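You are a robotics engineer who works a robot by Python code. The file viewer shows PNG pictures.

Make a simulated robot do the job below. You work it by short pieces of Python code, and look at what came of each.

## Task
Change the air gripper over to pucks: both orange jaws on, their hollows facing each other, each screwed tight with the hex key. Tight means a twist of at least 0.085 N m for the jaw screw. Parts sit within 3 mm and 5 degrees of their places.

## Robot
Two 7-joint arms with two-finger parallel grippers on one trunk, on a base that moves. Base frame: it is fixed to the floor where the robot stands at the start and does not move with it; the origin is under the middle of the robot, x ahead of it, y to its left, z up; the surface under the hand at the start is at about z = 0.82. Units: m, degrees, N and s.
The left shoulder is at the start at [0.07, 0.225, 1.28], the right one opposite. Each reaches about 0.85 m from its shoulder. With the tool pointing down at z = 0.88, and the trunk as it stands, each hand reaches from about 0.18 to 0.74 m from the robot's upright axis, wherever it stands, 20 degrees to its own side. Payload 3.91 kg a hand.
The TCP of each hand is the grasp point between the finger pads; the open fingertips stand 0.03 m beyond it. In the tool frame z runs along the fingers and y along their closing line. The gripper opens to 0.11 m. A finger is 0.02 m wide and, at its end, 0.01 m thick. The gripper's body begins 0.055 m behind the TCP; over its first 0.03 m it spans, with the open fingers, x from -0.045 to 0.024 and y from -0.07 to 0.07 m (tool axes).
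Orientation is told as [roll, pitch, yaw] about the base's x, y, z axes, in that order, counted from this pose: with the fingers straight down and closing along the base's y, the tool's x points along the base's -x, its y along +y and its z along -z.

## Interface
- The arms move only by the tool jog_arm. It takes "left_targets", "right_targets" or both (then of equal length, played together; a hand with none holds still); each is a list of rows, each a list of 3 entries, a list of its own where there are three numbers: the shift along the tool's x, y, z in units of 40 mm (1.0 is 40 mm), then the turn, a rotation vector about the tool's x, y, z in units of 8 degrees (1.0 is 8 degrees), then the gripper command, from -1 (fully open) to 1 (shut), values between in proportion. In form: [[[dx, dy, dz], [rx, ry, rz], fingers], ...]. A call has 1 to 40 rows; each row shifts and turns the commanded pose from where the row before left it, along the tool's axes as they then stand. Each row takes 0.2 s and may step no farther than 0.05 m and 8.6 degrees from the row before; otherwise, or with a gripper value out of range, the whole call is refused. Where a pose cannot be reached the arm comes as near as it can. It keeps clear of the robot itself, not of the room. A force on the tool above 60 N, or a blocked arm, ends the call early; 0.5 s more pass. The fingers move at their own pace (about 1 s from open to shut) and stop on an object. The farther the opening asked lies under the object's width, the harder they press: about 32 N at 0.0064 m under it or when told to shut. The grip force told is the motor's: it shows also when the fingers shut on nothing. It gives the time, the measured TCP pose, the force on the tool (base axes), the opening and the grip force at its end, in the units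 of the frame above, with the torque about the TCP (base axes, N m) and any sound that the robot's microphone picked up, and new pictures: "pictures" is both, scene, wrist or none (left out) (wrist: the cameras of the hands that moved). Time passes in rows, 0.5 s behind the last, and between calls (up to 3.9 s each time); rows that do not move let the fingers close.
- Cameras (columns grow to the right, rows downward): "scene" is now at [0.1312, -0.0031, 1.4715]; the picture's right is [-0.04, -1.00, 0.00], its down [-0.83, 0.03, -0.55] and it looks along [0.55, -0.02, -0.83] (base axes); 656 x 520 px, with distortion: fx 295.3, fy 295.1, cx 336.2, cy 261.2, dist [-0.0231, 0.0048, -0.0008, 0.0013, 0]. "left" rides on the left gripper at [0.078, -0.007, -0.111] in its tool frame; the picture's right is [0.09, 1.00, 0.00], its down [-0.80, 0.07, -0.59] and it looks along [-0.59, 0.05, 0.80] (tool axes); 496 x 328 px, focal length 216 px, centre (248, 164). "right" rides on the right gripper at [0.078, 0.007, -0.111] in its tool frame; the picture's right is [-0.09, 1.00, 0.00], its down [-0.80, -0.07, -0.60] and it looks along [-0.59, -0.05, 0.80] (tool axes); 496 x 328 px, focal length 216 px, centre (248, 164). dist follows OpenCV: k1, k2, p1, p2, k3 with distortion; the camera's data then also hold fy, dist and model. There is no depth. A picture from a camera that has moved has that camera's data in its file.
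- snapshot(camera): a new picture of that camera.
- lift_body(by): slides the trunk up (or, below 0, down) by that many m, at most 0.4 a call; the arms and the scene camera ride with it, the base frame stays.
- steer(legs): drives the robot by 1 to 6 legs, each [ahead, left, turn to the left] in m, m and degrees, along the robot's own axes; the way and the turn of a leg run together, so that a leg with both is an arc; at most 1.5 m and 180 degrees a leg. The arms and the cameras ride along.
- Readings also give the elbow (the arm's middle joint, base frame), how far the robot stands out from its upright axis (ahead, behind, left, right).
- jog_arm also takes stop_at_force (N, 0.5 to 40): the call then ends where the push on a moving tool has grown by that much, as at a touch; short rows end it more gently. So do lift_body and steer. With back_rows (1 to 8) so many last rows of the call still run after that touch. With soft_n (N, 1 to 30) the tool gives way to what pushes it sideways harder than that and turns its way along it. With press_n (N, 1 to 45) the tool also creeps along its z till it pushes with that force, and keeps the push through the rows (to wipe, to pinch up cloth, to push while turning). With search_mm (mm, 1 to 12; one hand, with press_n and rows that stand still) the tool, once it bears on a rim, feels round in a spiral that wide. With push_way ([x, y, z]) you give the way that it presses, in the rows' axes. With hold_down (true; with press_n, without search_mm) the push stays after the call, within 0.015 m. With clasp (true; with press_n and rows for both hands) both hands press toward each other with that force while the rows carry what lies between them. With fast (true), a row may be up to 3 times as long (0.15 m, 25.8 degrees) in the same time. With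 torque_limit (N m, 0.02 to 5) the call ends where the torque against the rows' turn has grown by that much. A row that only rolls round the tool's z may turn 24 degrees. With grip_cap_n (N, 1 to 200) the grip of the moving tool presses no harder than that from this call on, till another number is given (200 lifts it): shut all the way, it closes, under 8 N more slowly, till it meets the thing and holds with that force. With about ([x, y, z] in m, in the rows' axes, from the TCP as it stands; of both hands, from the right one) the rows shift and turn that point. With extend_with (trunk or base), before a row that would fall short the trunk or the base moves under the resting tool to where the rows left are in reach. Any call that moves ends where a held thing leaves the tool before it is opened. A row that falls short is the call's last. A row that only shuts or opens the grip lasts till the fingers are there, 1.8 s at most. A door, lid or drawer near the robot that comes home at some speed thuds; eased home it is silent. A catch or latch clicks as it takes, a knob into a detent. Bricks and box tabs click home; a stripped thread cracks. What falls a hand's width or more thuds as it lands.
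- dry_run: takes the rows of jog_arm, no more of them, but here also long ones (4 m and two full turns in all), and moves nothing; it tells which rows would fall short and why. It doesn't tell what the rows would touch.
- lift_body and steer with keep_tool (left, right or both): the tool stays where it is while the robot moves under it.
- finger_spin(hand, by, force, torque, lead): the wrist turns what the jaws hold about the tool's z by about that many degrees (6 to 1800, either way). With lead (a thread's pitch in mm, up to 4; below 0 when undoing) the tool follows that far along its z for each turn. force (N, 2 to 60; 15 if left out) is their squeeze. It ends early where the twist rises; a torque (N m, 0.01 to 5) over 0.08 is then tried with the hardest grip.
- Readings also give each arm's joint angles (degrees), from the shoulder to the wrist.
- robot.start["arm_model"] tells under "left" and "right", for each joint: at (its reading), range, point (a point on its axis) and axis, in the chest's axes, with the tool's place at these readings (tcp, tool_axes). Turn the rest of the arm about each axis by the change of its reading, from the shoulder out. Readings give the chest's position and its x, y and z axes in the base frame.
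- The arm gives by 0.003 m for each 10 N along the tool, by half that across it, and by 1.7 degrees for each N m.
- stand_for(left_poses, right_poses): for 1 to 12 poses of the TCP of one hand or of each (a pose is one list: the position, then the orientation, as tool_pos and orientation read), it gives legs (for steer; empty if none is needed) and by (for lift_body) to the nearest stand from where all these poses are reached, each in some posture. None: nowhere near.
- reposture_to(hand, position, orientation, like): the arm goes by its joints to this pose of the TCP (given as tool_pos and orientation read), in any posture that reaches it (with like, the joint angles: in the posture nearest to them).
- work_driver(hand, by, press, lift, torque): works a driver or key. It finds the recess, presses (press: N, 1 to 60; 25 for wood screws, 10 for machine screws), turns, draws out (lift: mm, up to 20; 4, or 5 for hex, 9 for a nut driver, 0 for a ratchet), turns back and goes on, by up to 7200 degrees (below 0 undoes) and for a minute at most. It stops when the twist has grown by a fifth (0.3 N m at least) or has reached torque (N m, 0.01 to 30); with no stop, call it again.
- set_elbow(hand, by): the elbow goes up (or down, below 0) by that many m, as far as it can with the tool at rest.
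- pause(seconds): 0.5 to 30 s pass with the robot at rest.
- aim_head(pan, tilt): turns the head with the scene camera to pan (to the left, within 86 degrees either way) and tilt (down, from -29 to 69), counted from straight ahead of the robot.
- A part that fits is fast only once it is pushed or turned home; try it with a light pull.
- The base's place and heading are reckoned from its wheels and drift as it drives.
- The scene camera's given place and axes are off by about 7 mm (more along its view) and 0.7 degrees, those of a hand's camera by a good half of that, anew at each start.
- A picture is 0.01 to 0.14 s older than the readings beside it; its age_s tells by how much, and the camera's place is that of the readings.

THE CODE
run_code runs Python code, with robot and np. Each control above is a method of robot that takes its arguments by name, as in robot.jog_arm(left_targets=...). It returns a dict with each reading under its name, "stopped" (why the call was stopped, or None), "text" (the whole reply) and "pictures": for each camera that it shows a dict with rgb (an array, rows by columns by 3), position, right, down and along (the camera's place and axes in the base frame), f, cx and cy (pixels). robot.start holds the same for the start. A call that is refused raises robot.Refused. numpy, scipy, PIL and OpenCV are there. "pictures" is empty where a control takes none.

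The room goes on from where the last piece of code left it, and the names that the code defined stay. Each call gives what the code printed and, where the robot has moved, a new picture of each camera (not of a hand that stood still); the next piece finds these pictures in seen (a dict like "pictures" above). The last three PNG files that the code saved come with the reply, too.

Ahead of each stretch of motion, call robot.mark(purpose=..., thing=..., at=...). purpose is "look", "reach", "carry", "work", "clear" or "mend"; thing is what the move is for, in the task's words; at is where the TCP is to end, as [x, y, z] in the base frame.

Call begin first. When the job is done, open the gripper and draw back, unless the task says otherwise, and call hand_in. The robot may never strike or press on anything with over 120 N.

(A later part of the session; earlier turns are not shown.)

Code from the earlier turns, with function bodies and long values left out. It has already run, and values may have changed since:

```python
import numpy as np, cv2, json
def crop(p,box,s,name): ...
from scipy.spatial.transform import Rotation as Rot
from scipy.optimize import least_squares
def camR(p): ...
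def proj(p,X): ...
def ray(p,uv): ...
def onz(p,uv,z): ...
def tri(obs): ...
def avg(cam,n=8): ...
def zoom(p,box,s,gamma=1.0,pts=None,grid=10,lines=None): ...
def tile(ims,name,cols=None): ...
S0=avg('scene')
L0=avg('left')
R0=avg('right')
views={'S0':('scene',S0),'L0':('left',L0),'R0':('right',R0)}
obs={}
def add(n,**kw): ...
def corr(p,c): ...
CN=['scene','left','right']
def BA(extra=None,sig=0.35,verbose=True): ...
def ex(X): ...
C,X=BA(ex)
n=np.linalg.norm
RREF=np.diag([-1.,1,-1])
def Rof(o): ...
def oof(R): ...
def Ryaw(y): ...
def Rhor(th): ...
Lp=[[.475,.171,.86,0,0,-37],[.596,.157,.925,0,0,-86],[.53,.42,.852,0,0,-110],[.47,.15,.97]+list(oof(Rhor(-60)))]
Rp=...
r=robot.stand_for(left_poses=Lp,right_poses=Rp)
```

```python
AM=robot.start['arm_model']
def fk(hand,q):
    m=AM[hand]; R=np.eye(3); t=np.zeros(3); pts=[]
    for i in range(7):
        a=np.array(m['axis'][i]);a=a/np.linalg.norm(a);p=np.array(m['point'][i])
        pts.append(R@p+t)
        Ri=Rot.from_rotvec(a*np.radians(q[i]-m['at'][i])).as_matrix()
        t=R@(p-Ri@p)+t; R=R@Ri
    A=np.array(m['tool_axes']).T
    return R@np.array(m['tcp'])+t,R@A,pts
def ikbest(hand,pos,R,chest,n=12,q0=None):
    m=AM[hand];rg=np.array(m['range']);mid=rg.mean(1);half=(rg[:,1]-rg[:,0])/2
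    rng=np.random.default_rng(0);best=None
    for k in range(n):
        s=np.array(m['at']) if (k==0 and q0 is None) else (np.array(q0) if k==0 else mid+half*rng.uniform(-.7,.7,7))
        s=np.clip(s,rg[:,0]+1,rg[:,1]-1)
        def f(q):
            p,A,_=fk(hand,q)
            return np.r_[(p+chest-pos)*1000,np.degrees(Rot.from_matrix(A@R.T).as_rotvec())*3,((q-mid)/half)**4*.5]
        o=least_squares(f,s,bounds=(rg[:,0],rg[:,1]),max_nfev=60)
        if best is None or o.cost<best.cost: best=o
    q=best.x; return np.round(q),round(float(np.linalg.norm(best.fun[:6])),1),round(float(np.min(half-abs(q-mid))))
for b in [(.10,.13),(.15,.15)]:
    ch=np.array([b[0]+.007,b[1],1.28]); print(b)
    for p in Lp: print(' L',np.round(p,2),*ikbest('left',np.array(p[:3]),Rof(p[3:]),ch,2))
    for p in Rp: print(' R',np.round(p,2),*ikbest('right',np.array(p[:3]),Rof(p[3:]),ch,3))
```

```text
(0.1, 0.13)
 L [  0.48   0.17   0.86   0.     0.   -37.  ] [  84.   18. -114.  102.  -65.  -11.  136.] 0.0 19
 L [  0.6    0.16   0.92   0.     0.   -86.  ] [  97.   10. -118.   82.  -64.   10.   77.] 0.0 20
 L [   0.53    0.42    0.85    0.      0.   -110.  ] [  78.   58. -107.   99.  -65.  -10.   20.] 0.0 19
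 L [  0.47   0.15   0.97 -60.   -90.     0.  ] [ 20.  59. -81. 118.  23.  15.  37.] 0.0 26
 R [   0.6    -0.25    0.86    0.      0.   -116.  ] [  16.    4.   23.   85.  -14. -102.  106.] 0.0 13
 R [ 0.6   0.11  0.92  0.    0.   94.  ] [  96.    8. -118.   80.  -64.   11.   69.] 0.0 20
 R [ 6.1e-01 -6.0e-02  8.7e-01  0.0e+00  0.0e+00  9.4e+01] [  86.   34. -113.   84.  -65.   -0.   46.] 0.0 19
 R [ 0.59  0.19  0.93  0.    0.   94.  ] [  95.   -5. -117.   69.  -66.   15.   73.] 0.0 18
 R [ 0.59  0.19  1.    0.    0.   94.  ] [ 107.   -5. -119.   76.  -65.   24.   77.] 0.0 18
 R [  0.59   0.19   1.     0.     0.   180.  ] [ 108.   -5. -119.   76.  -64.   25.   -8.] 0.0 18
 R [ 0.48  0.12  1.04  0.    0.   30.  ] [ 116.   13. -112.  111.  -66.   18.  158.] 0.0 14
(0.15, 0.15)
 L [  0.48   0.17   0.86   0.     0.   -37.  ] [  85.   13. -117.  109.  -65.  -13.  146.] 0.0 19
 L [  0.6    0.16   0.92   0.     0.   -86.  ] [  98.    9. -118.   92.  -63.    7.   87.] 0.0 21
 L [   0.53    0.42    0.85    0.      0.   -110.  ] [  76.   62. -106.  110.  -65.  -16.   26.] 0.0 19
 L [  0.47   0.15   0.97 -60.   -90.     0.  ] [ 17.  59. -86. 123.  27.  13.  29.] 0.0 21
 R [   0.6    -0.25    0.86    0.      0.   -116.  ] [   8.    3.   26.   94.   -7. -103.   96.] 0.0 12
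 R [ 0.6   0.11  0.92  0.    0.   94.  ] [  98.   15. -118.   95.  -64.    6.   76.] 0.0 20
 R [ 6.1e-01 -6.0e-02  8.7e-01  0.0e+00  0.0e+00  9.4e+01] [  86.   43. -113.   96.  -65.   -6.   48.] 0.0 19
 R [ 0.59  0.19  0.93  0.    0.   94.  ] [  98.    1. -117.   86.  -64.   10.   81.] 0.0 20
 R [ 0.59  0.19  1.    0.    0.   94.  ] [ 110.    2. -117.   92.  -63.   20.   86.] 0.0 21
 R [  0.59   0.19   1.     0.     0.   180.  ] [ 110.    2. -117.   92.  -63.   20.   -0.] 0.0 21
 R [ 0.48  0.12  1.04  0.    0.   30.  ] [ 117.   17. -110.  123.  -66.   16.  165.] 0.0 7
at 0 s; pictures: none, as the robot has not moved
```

```python
robot.mark(purpose='reach',thing='orange jaws',at=[0.59,0.32,1.15])
r=robot.steer(legs=[[0.12,0.14,0]]); print(r['text']); last=r
S1=avg('scene');L1=avg('left');R1=avg('right')
tile([zoom(L1,(0,0,496,200),3,.8,grid=50),zoom(R1,(0,0,496,200),3,.8,grid=50)],'a.png',1)
```

```text
t: 2.1
left_tool_pos: [0.5894, 0.3223, 1.1485]
left_orientation: [-0.1, 0.2, 0.0]
left_ft_force: [-0.4, 0.0, 0.2]
left_moment: [0.01, 0.02, 0.02]
left_opening: 0.1101
left_gripper_force: 0.0
left_joint angles: [128.0, 38.6, -114.3, 104.4, -83.8, 28.1, 151.1]
left_elbow: [0.3892, 0.5383, 1.4268]
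right_tool_pos: [0.5358, -0.0095, 1.108]
right_orientation: [-0.1, 0.2, -0.1]
right_ft_force: [1.2, 0.5, 0.6]
right_moment: [-0.01, -0.01, 0.01]
right_opening: 0.11
right_gripper_force: 0.1
right_joint angles: [119.2, 40.9, -105.5, 117.2, -83.8, 21.1, 164.5]
right_elbow: [0.3969, -0.2656, 1.3909]
trunk travel left (down, up): [-0.775, 0.165]
robot x, y, heading: [0.1218, 0.1414, -0.2]
stands out: [0.522, 0.265, 0.474, 0.477]
chest position: [0.1247, 0.1392, 1.2794]
chest axes: [[1.0, 0.0004, -0.0048], [-0.0004, 1.0, -0.0007], [0.0048, 0.0007, 1.0]]
head pan, tilt: [-2.4, 56.3]
at 2 s; pictures: scene, right, left, a.png
```

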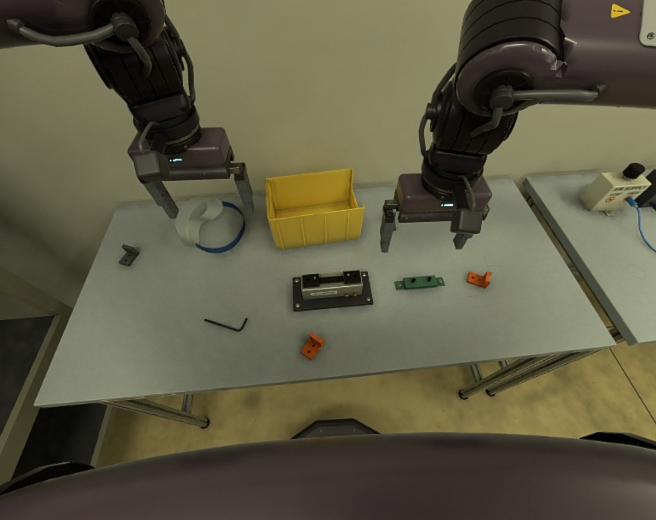

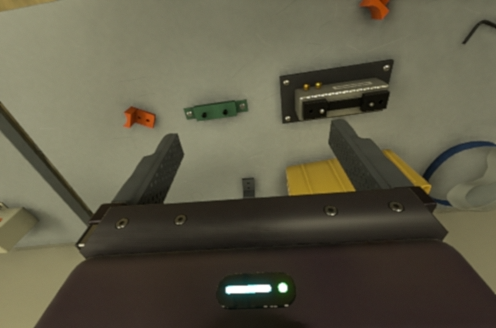

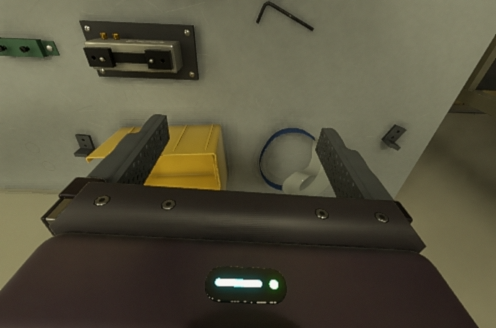

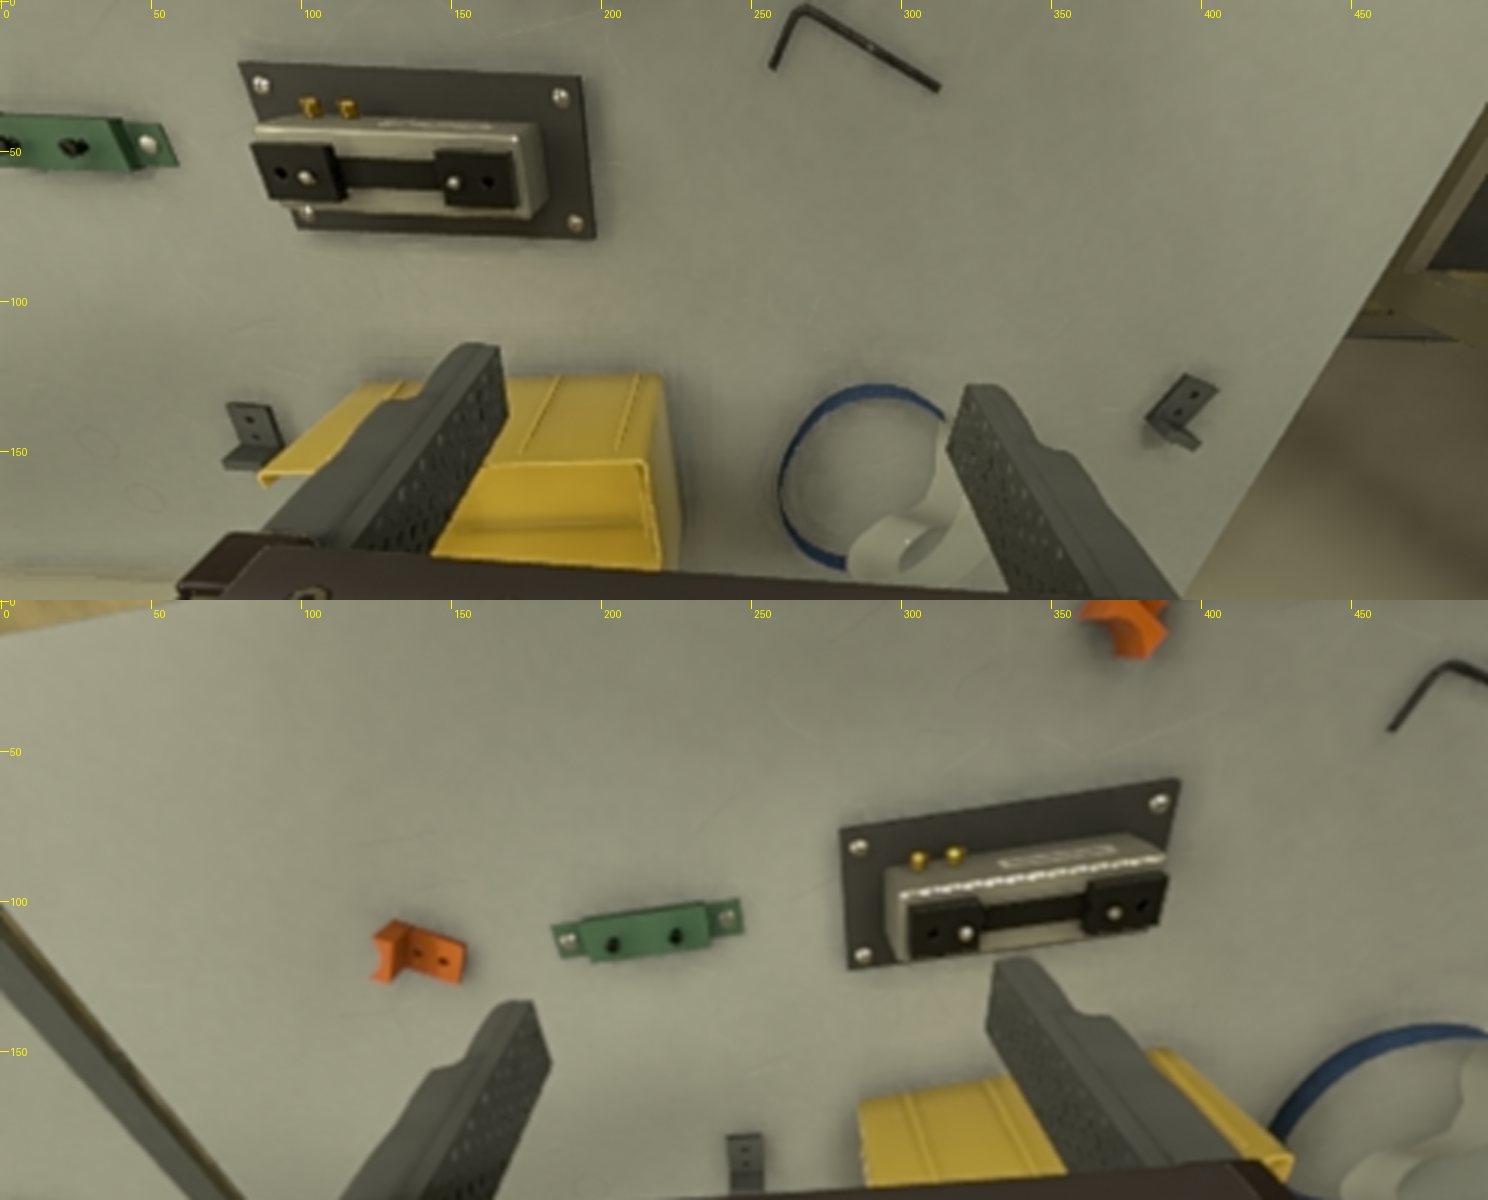

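```python
def show(v,c,box,s,g=.6,names=None):
    q=corr(v,C[c]); return zoom(v,box,s,g,pts=proj(q,[X[n] for n in (names or X)]))
tile([show(L1,'left',(75,15,205,85),10),show(R1,'right',(272,55,402,125),10)],'a.png',1)
tile([show(R1,'right',(118,92,252,130),10),show(S1,'scene',(388,262,500,298),12),show(L1,'left',(245,0,325,36),12)],'b.png',1)
tile([show(S1,'scene',(285,262,380,365),10),show(S1,'scene',(198,308,256,340),12)],'c.png',2)
```

```text
at 2 s; pictures: a.png, b.png, c.png
```

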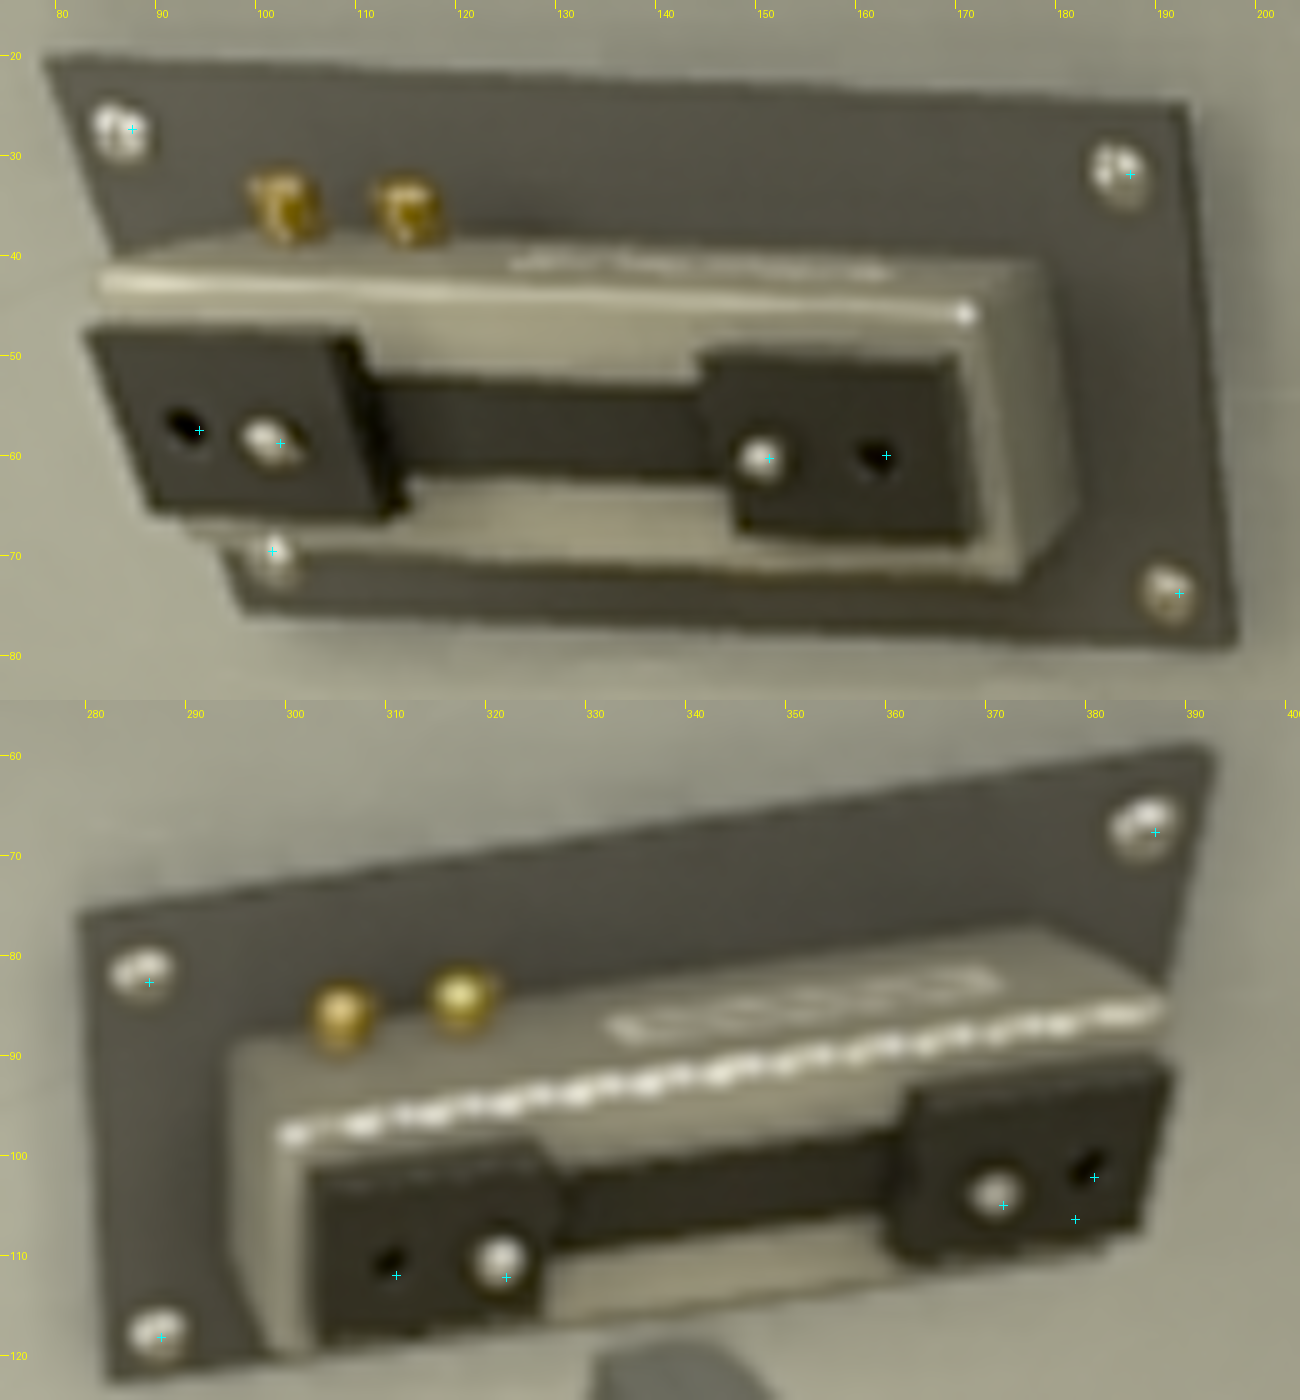

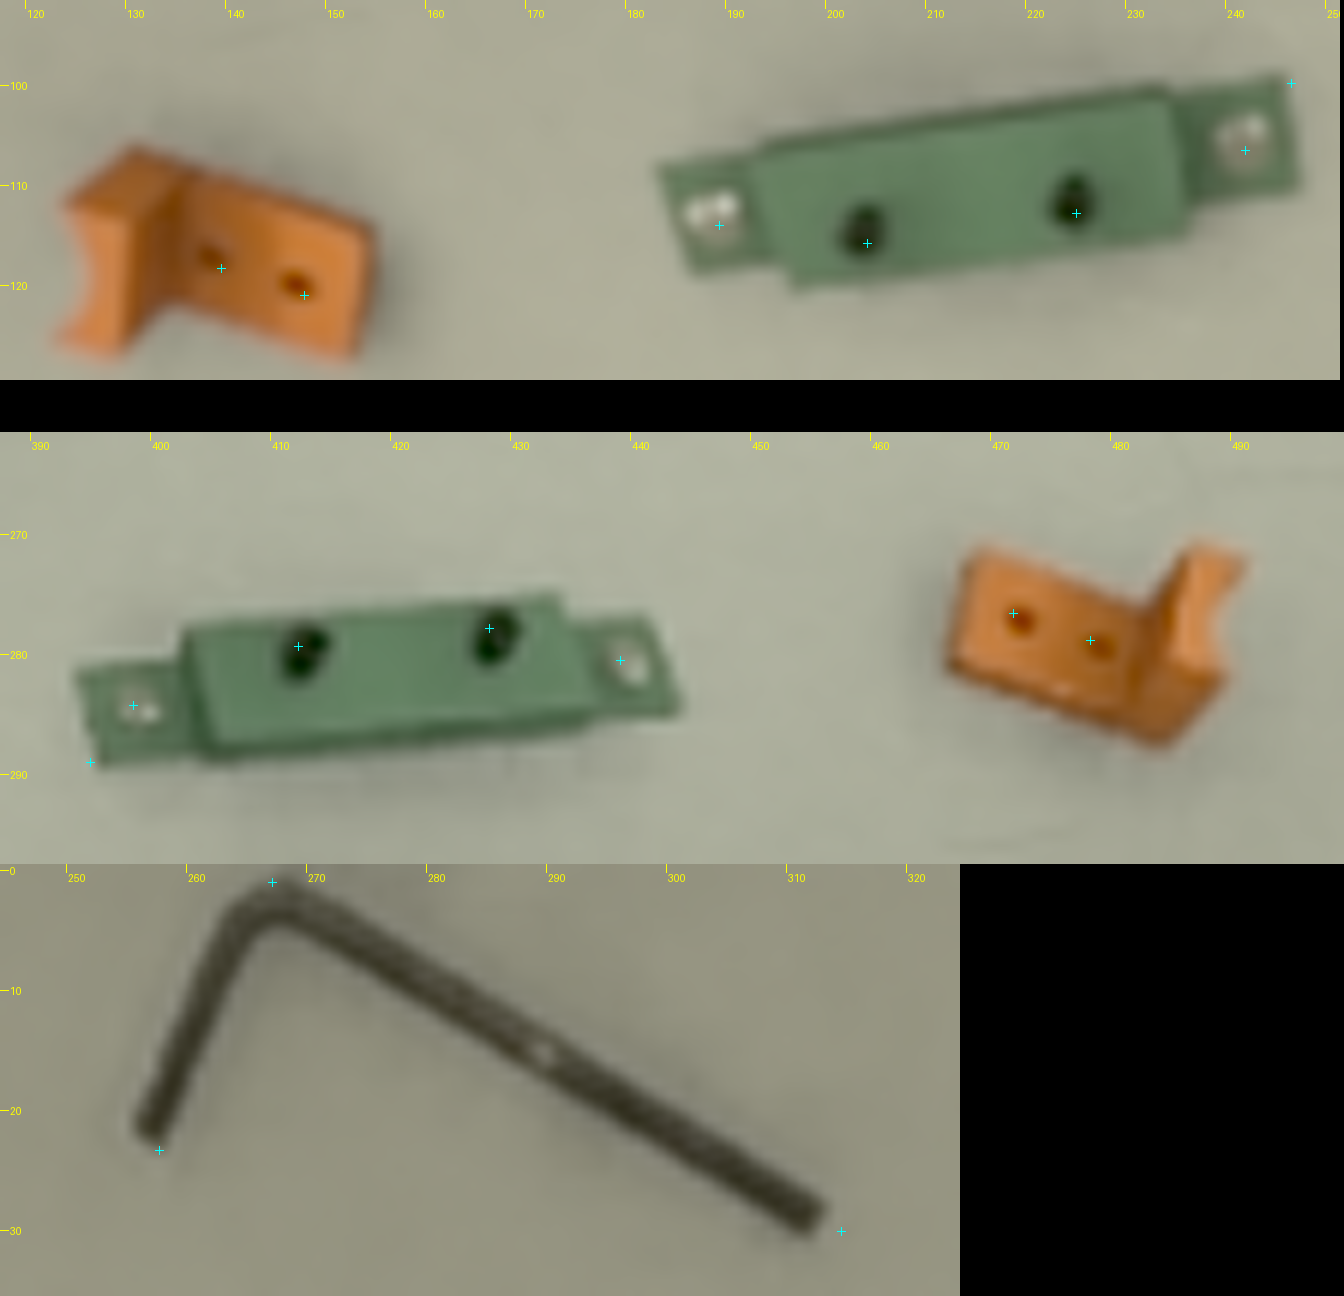

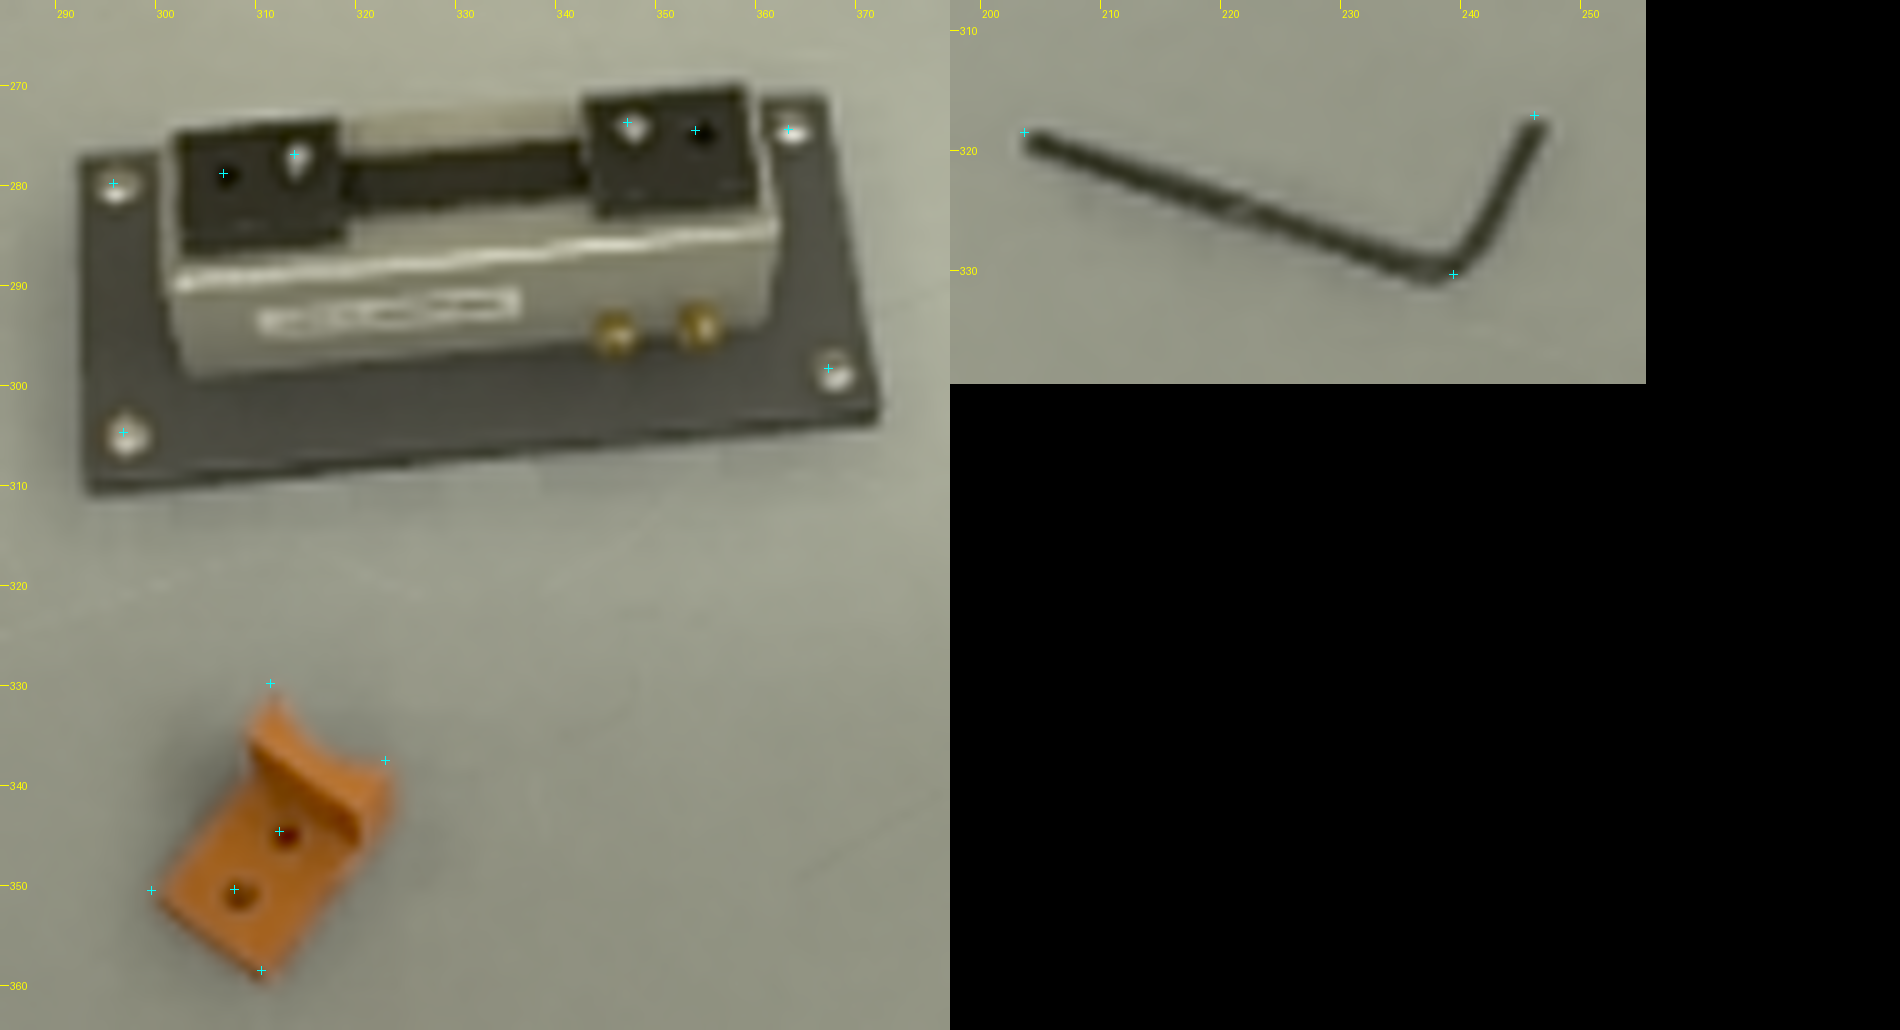

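```python
views.update(S1=('scene',S1),L1=('left',L1),R1=('right',R1))
add('holeR',L1=(93,57.2),R1=(310.6,110.9),S1=(354.8,274.8))
add('holeL',L1=(162.4,60.3),R1=(380.4,101.3),S1=(307.3,279.2))
add('pinR',L1=(101.2,58.4),R1=(321.7,110.9),S1=(347.8,274.1))
add('pinL',L1=(150.7,60.4),R1=(371.2,104),S1=(314.3,277.2))
add('boltNR',L1=(86.6,27.9),R1=(285.7,81.9),S1=(367.9,298.7))
add('boltNL',L1=(186.6,32.2),R1=(386,67.2),S1=(297.2,305))
add('boltFL',L1=(191.4,73.9),S1=(296.3,280.1))
add('boltFR',R1=(287.3,117.8),S1=(363.7,274.4))
add('j2screw',R1=(147.1,120.1),S1=(472.4,277.2))
add('j2pin',R1=(138.7,117.3),S1=(479.1,279.3))
add('scrL',R1=(224.9,112),S1=(413,279.6))
add('scrR',R1=(203.8,114.9),S1=(429,278.3))
add('gNL',R1=(246,98.7),S1=(395.6,289.4))
add('gbL',R1=(241.8,105.7),S1=(399,284.5))
add('gbR',R1=(188.9,113.2),S1=(439.8,280.8))
add('j1screw',S1=(308.4,351)); add('j1pin',S1=(313,345))
add('keyTip',L1=(312.8,29.4),S1=(203.8,319));add('keyShort',L1=(256.7,22.6),S1=(246.6,317.4));add('keyElb',L1=(266.3,0.8),S1=(239.4,331))
NOM={'left':(np.array([.078,-.007,-.111]),None),'right':(np.array([.078,.007,-.111]),None)}
# nominal camera in tool from the readings
for h,p0,rd in (('left',L0,robot.start),('left',L1,last),('right',R0,robot.start),('right',R1,last)):
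    Rt=Rof(rd[h+'_orientation']); print(h,np.round(Rt.T@(p0['position']-rd[h+'_tool_pos']),4),np.round(Rt.T@camR(p0),4).T.tolist())
def nomR(h):
    s=1 if h=='left' else -1
    al=np.array([-.59,.052*s,.805]);al/=np.linalg.norm(al); r=np.array([.0878*s,.996,0]); r-=al*(r@al); r/=np.linalg.norm(r)
    return np.c_[r,np.cross(al,r),al]
def toolcam(h,c=None):
    R=nomR(h);p=dict(position=NOM[h][0],right=R[:,0],down=R[:,1],along=R[:,2],f=215.7,cx=248.,cy=164.)
    return p if c is None else corr(p,c)
ims=[]
for h,v in (('left',L1),('right',R1)):
    pts=proj(toolcam(h),[[a*.01,b*.055,.03] for a in (1,-1) for b in (1,-1)]); print(h,pts)
    for b in (0,1):
        u,vv=((pts[b]+pts[b+2])/2).astype(int); ims.append(zoom(v,(u-25,vv-25,u+25,vv+25),12,.7,pts=pts))
tile(ims,'a.png',2)
```

```text
left [ 0.0791 -0.0071 -0.1105] [[0.0874, 0.9962, -0.0032], [-0.7998, 0.0683, -0.5964], [-0.5939, 0.0546, 0.8027]]
left [ 0.0789 -0.0086 -0.1105] [[0.0898, 0.996, -0.0014], [-0.8004, 0.0713, -0.5953], [-0.5928, 0.0546, 0.8035]]
right [ 0.0784  0.0064 -0.1117] [[-0.0868, 0.9962, 0.0001], [-0.8003, -0.0697, -0.5955], [-0.5932, -0.0518, 0.8034]]
right [ 0.0777  0.0059 -0.111 ] [[-0.0864, 0.9963, 0.001], [-0.8017, -0.069, -0.5938], [-0.5915, -0.0521, 0.8046]]
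left [[324.6790836  130.16818273]
 [171.28093091 117.78968888]
 [317.06927166 153.0474784 ]
 [174.51369506 142.36871755]]
right [[324.71906909 117.78968888]
 [171.3209164  130.16818273]
 [321.48630494 142.36871755]
 [178.93072834 153.0474784 ]]
at 2 s; pictures: a.png
```

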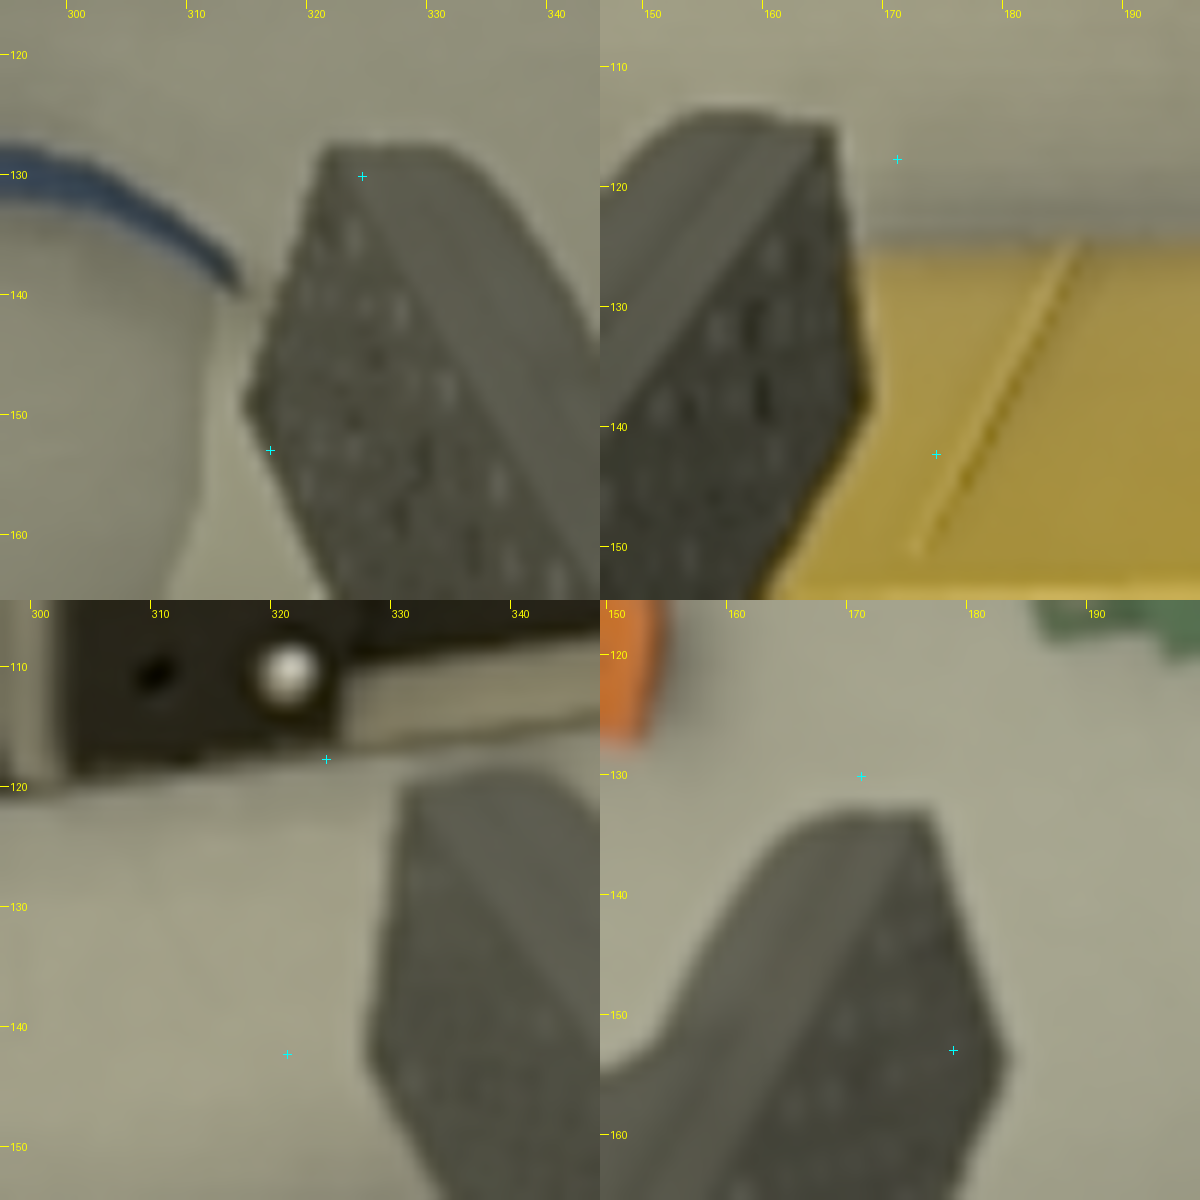

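```python
def nomR(h):
    s=1 if h=='left' else -1
    al=np.array([-.5927,.053*s,.8036]);al/=np.linalg.norm(al); r=np.array([.0878*s,.996,0]); r-=al*(r@al); r/=np.linalg.norm(r)
    return np.c_[r,np.cross(al,r),al]
NOM={'left':(np.array([.0784,-.007,-.111]),None),'right':(np.array([.0784,.007,-.111]),None)}
tips=[('left',.110,(1,1),(321.6,127.3)),('left',.110,(1,-1),(166,114.8)),('left',.110,(-1,1),(314.7,149.3)),('left',.110,(-1,-1),(169.3,138.3)),
      ('right',.110,(1,1),(331,119.9)),('right',.110,(1,-1),(177.2,132.8)),('right',.110,(-1,1),(327.8,142.8)),('right',.110,(-1,-1),(183.8,154.0))]
SIG={}
def BA(extra=None,sig=0.3,verbose=True,vs=(.0004,.07),only=None):
    global VC
    names=[n for n in obs if len(obs[n])>1 or n in X]; vn=list(views)
    X0=[X[n] if n in X else tri([(views[v][1],uv) for v,uv in obs[n].items()])[0] for n in names]
    nv=len(vn); o=23+6*nv
    pv={v:([i for i,n in enumerate(names) if v in obs[n]],np.array([obs[n][v] for n in names if v in obs[n]]),np.array([SIG.get((n,v),SIG.get(n,sig)) for n in names if v in obs[n]])) for v in vn}
    def cams(x):
        C={c:x[6*i:6*i+6] for i,c in enumerate(CN)};V={}
        for j,v in enumerate(vn):
            c,p=views[v]; q=corr(p,C[c]+x[23+6*j:29+6*j])
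            if v in('S0','L0','R0'):
                Rz=Rot.from_rotvec([0,0,x[20]]).as_matrix()
                q['position']=Rz@q['position']+[x[18],x[19],0]
                for k in('right','down','along'): q[k]=Rz@q[k]
            V[v]=q
        return C,V
    def f(x):
        C,V=cams(x); XX=x[o:].reshape(-1,3); r=[]
        for v in vn:
            idx,uv,sg=pv[v]
            if idx: r.append(((proj(V[v],XX[idx])-uv)/sg[:,None]).ravel())
        r.append(C['scene']/np.r_[.004,.004,.007,[np.radians(.5)]*3])
        for c in CN[1:]: r.append(C[c]/np.r_[.0025,.0025,.004,[np.radians(.3)]*3])
        r.append(x[18:23]/[.003,.003,.004,.001,.0007])
        r.append((x[23:o].reshape(-1,6)/np.r_[[vs[0]]*3,[np.radians(vs[1])]*3]).ravel())
        TC={h:toolcam(h,C[h]) for h in CN[1:]}
        for h,op,(a,b),uv in tips: r.append((proj(TC[h],[a*(.0095+x[21]),b*op/2,.03+x[22]])[0]-uv)/.4)
        if extra: r.append(np.array(extra(dict(zip(names,XX)))))
        return np.concatenate(r)
    x0=np.r_[np.concatenate([C[c] for c in CN]),np.zeros(5+6*nv),np.ravel(X0)]
    s=least_squares(f,x0,x_scale=0.001,method='lm',max_nfev=8*len(x0))
    C2,V=cams(s.x); X2=dict(zip(names,s.x[o:].reshape(-1,3))); VC=V
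    sd=np.sqrt(np.diag(np.linalg.inv(s.jac.T@s.jac)))
    if verbose:
        print('cost',s.cost,len(s.fun)-len(s.x),'drift,tip',np.round(s.x[18:23]*1e3,2))
        for i,c in enumerate(CN): print(c,np.round(C2[c][:3]*1e3,1),np.round(np.degrees(C2[c][3:]),2),'sd',np.round(sd[6*i:6*i+3]*1e3,1))
        for j,v in enumerate(vn): print(v,np.round(s.x[23+6*j:26+6*j]*1e3,1),np.round(np.degrees(s.x[26+6*j:29+6*j]),2),end='; ')
        print()
        for i,n in enumerate(names):
            if only and n not in only: continue
            e={v:np.linalg.norm(proj(V[v],X2[n])[0]-uv) for v,uv in obs[n].items()}; w=max(e,key=e.get)
            print(n,np.round(X2[n],4),np.round(sd[o+3*i:o+3*i+3]*1e3,1),w,round(e[w],1))
    return C2,X2
for n in ['pinL','pinR','scrL','scrR','keyTip','keyShort','keyElb','j1tA','j1tB','gbL','gbR','boltNL','boltNR','boltFL','boltFR']: SIG[n]=.5
C,X=BA(ex)
for h,op,(a,b),uv in tips: print(h,np.round(proj(toolcam(h,C[h]),[a*.0095,b*op/2,.03])[0]-uv,1),end=' ')
```

```text
cost 22.497141337544928 181 drift,tip [-1.96 -0.98 -0.76 -0.19 -0.13]
scene [-3.3 -0.   9.7] [0.31 0.27 0.28] sd [1.9 2.8 1.3]
left [2.5 1.8 2.4] [-0.12  0.06 -0.08] sd [0.4 0.7 0.7]
right [-3.2 -0.3  1.1] [ 0.37 -0.3   0.12] sd [0.4 0.7 0.7]
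S0 [-0.   0.  -0.1] [-0.01 -0.    0.01]; L0 [-0.1  0.1 -0. ] [-0.03 -0.02 -0.05]; R0 [ 0.  -0.2  0.1] [ 0.04 -0.01 -0.01]; S1 [-0.  -0.   0.1] [ 0.01  0.01 -0.01]; L1 [ 0.1 -0.  -0.1] [0.02 0.02 0.02]; R1 [-0.   0.1 -0. ] [-0.01  0.    0.01]; 
j1screw [0.4514 0.1893 0.8238] [1.  0.8 1.6] R0 0.1
j1pin [0.4639 0.1795 0.8238] [1.  0.7 1.6] R0 0.2
j1cA [0.4521 0.2075 0.8238] [1.  0.8 1.6] S0 0.3
j1cB [0.4338 0.1836 0.8237] [1.  0.8 1.6] L0 0.4
j1tA [0.4892 0.1798 0.8471] [1.1 1.  2. ] S0 0.3
j1tB [0.4716 0.1552 0.8445] [1.1 1.  2. ] S0 0.6
holeL [0.5963 0.1877 0.8846] [1.  0.6 1.4] L0 0.3
pinL [0.597  0.1714 0.8906] [1.  0.7 1.4] S0 0.3
holeR [0.6022 0.0797 0.8847] [1.  0.7 1.4] S1 0.2
pinR [0.6013 0.0956 0.8906] [1.  0.7 1.5] L0 0.2
boltNL [0.5605 0.2157 0.8268] [1.1 0.8 1.7] R0 0.4
boltNR [0.5695 0.0474 0.8268] [1.2 0.9 1.7] S0 0.5
boltFR [0.6369 0.0507 0.8269] [1.4 0.9 1.7] L0 0.4
boltFL [0.6285 0.2197 0.8269] [1.4 0.8 1.7] S0 0.5
j2screw [ 0.6184 -0.2237  0.8238] [1.5 1.5 1.6] S1 0.2
j2pin [ 0.6113 -0.2381  0.8237] [1.5 1.5 1.6] S0 0.2
scrL [ 0.6099 -0.0665  0.838 ] [1.4 1.  1.9] R1 0.3
scrR [ 0.6121 -0.1066  0.838 ] [1.4 1.1 1.9] R1 0.2
gNL [ 0.5963 -0.0254  0.8168] [1.3 0.9 1.8] S0 0.2
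gbL [ 0.6073 -0.0351  0.8209] [1.5 1.  2.3] L0 0.2
gbR [ 0.6129 -0.1391  0.8209] [1.7 1.4 2.4] S0 0.2
keyTip [0.5374 0.4324 0.8204] [1.2 1.3 1.8] L1 0.5
keyShort [0.5367 0.3338 0.8204] [1.2 1.  1.8] S0 0.3
keyElb [0.5053 0.3458 0.8204] [1.1 1.  1.8] S1 0.4
left [ 0.1 -0.1] left [ 0.1 -0.5] left [-0.3  0.1] left [ 0.2 -0. ] right [ 0.  -0.3] right [-0.2 -0.4] right [-0.1  0.2] right [0.2 0.1]
at 2 s; pictures: none, as the robot has not moved
```

```python
from scipy.interpolate import CubicSpline, PchipInterpolator
for a,b in ((S0,S1),(L0,L1),(R0,R1)): print(b['position']-a['position'],np.degrees(Rot.from_matrix(camR(b)@camR(a).T).as_rotvec()).round(2))
def tcp_from_cam(h,p):
    R=camR(p)@nomR(h).T; return p['position']-R@NOM[h][0],R
def now(h):
    return tcp_from_cam(h,robot.snapshot(camera=h)['pictures'][h])
def gcmd(op): return float(np.clip(1-op/0.055,-1,1))
def ease(t): return t*t*(3-2*t)
def torows(poses,grips):
    rows=[]
    for (p0,R0_),(p1,R1_),g in zip(poses[:-1],poses[1:],grips):
        rows.append([(R0_.T@(p1-p0)/.04).tolist(),(np.degrees(Rot.from_matrix(R0_.T@R1_).as_rotvec())/8).tolist(),float(g)])
    return rows
def prof(n,a=.25):
    t=(np.arange(n)+.5)/n; v=np.minimum(1,np.minimum(t,1-t)/a*.8+.2); return np.r_[0,np.cumsum(v)/v.sum()]
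def path(start,goal,n,g0,g1=None,via=(),turn=None,gspan=(0,.8),rspan=(0,1)):
    """via: bezier control points; turn: total yaw (deg) about base z, if over 180"""
    p0,R0_=start;p1,R1_=goal; g1=g0 if g1 is None else g1
    cp=np.array([p0,*via,p1],float); from math import comb
    k=len(cp)-1; T=np.linspace(0,1,400); B=sum(comb(k,i)*((1-T)**(k-i)*T**i)[:,None]*cp[i] for i in range(k+1))
    L=np.r_[0,np.cumsum(np.linalg.norm(np.diff(B,axis=0),axis=1))]+T*1e-9; s=prof(n)
    Pp=np.c_[[np.interp(s*L[-1],L,B[:,j]) for j in range(3)]].T
    Rz=lambda d:Rot.from_rotvec([0,0,np.radians(d)]).as_matrix()
    tn=turn or 0; rv=Rot.from_matrix((Rz(tn)@R0_).T@R1_).as_rotvec()
    sr=np.clip((s-rspan[0])/(rspan[1]-rspan[0]),0,1)
    poses=[(Pp[i],Rz(tn*sr[i])@R0_@Rot.from_rotvec(rv*sr[i]).as_matrix()) for i in range(n+1)]
    gs=g0+(g1-g0)*np.clip((s[1:]-gspan[0])/(gspan[1]-gspan[0]),0,1)
    rows=torows(poses,gs)
    ms=max(np.linalg.norm(r[0])*40 for r in rows);mr=max(np.linalg.norm(r[1])*8 for r in rows)
    assert ms<49 and mr<8.55,(ms,mr)
    return rows
def unit(v): v=np.array(v,float); return v/np.linalg.norm(v)
def brief(r,hs=('left','right')):
    print('t',r['t'],'stopped',r['stopped'])
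    for h in hs: print(h,*[r[h+k] for k in('_tool_pos','_orientation','_ft_force','_moment','_opening','_gripper_force','_joint angles')])
    for l in r['text'].split('\n'):
        if not l.startswith(('left_','right_','t:','trunk','robot x','stands','chest axes','head')): print(l)
ZT=.8175
u1=unit(X['j1pin']-X['j1screw']);u2=unit(X['j2pin']-X['j2screw'])
y1=np.degrees(np.arctan2(u1[1],u1[0]));y2=np.degrees(np.arctan2(u2[1],u2[0]))+360
g1=X['j1screw']+.024*u1;g2=X['j2screw']+.024*u2;g1[2]=g2[2]=ZT+.033
print(g1,y1,g2,y2)
sl,sr_=now('left'),now('right')
hl=g1+[0,0,.055];hr=g2+[0,0,.055]
rl=path(sl,(hl,Ryaw(y1)),37,-1,gcmd(.06),via=[hl+[0,0,.1]])
rr=path(sr_,(hr,Ryaw(y2)),37,-1,gcmd(.06),via=[hr+[0,0,.1]],turn=y2)
print(robot.dry_run(left_targets=rl,right_targets=rr)['text'])
```

```text
[ 1.191e-01  1.398e-01 -1.000e-04] [-0.04  0.04  0.03]
[ 0.1199  0.1386 -0.0015] [-0.1   0.17  0.14]
[ 0.1197  0.1398 -0.0012] [-0.14  0.22  0.02]
[0.47027164 0.17455693 0.8505    ] -37.969416628956964 [ 0.6077641  -0.24521911  0.8505    ] 243.80383574027462
every row is in reach
at 2 s; pictures: scene
```

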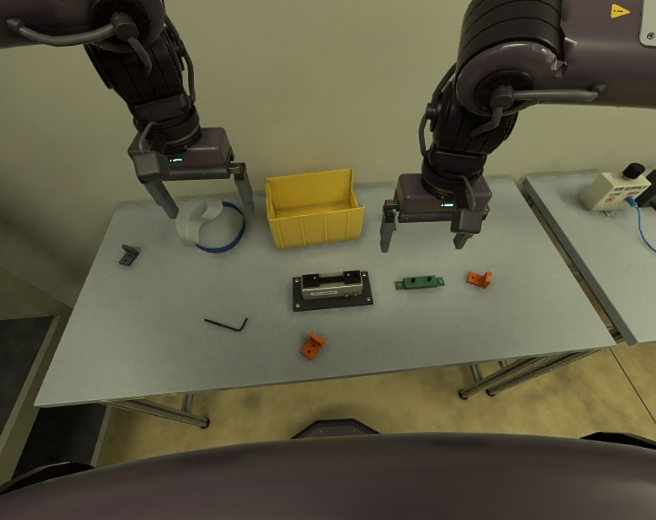

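```python
robot.mark(purpose='reach',thing='orange jaws',at=g1.round(4).tolist())
r=robot.jog_arm(left_targets=rl,right_targets=rr); brief(r)
L2=avg('left');R2=avg('right')
for h,v,t in(('left',L2,(hl,Ryaw(y1))),('right',R2,(hr,Ryaw(y2)))):
    p,R=tcp_from_cam(h,v); print(h,p.round(4),oof(R).round(2),'aim',t[0].round(4))
tile([show(L2,'left',(190,50,310,170),8,.7),show(R2,'right',(190,50,310,170),8,.7)],'a.png',2)
```

```text
t 10.6 stopped None
left [0.4685, 0.175, 0.9069] [0.3, 0.0, -37.9] [0.3, 0.5, -0.4] [-0.02, -0.01, 0.01] 0.06 0.0 [101.3, 13.7, -122.6, 114.4, -58.6, -2.1, 149.1]
right [0.6072, -0.2452, 0.9055] [0.0, 0.2, -116.2] [0.0, 0.2, 0.0] [0.01, -0.04, 0.03] 0.0602 0.1 [100.6, 58.5, -125.2, 88.1, -63.7, 6.3, -124.3]
left joints allow a turn about the tool's z of: [330.0, -30.0]
right joints allow a turn about the tool's z of: [300.0, -50.0]
chest position: [0.1242, 0.1361, 1.2761]
left [0.4683 0.1755 0.9059] [ 3.00e-01  2.00e-02 -3.79e+01] aim [0.4703 0.1746 0.9055]
right [ 0.6063 -0.2475  0.906 ] [-6.0000e-02  2.3000e-01 -1.1629e+02] aim [ 0.6078 -0.2452  0.9055]
at 11 s; pictures: scene, right, left, a.png
```

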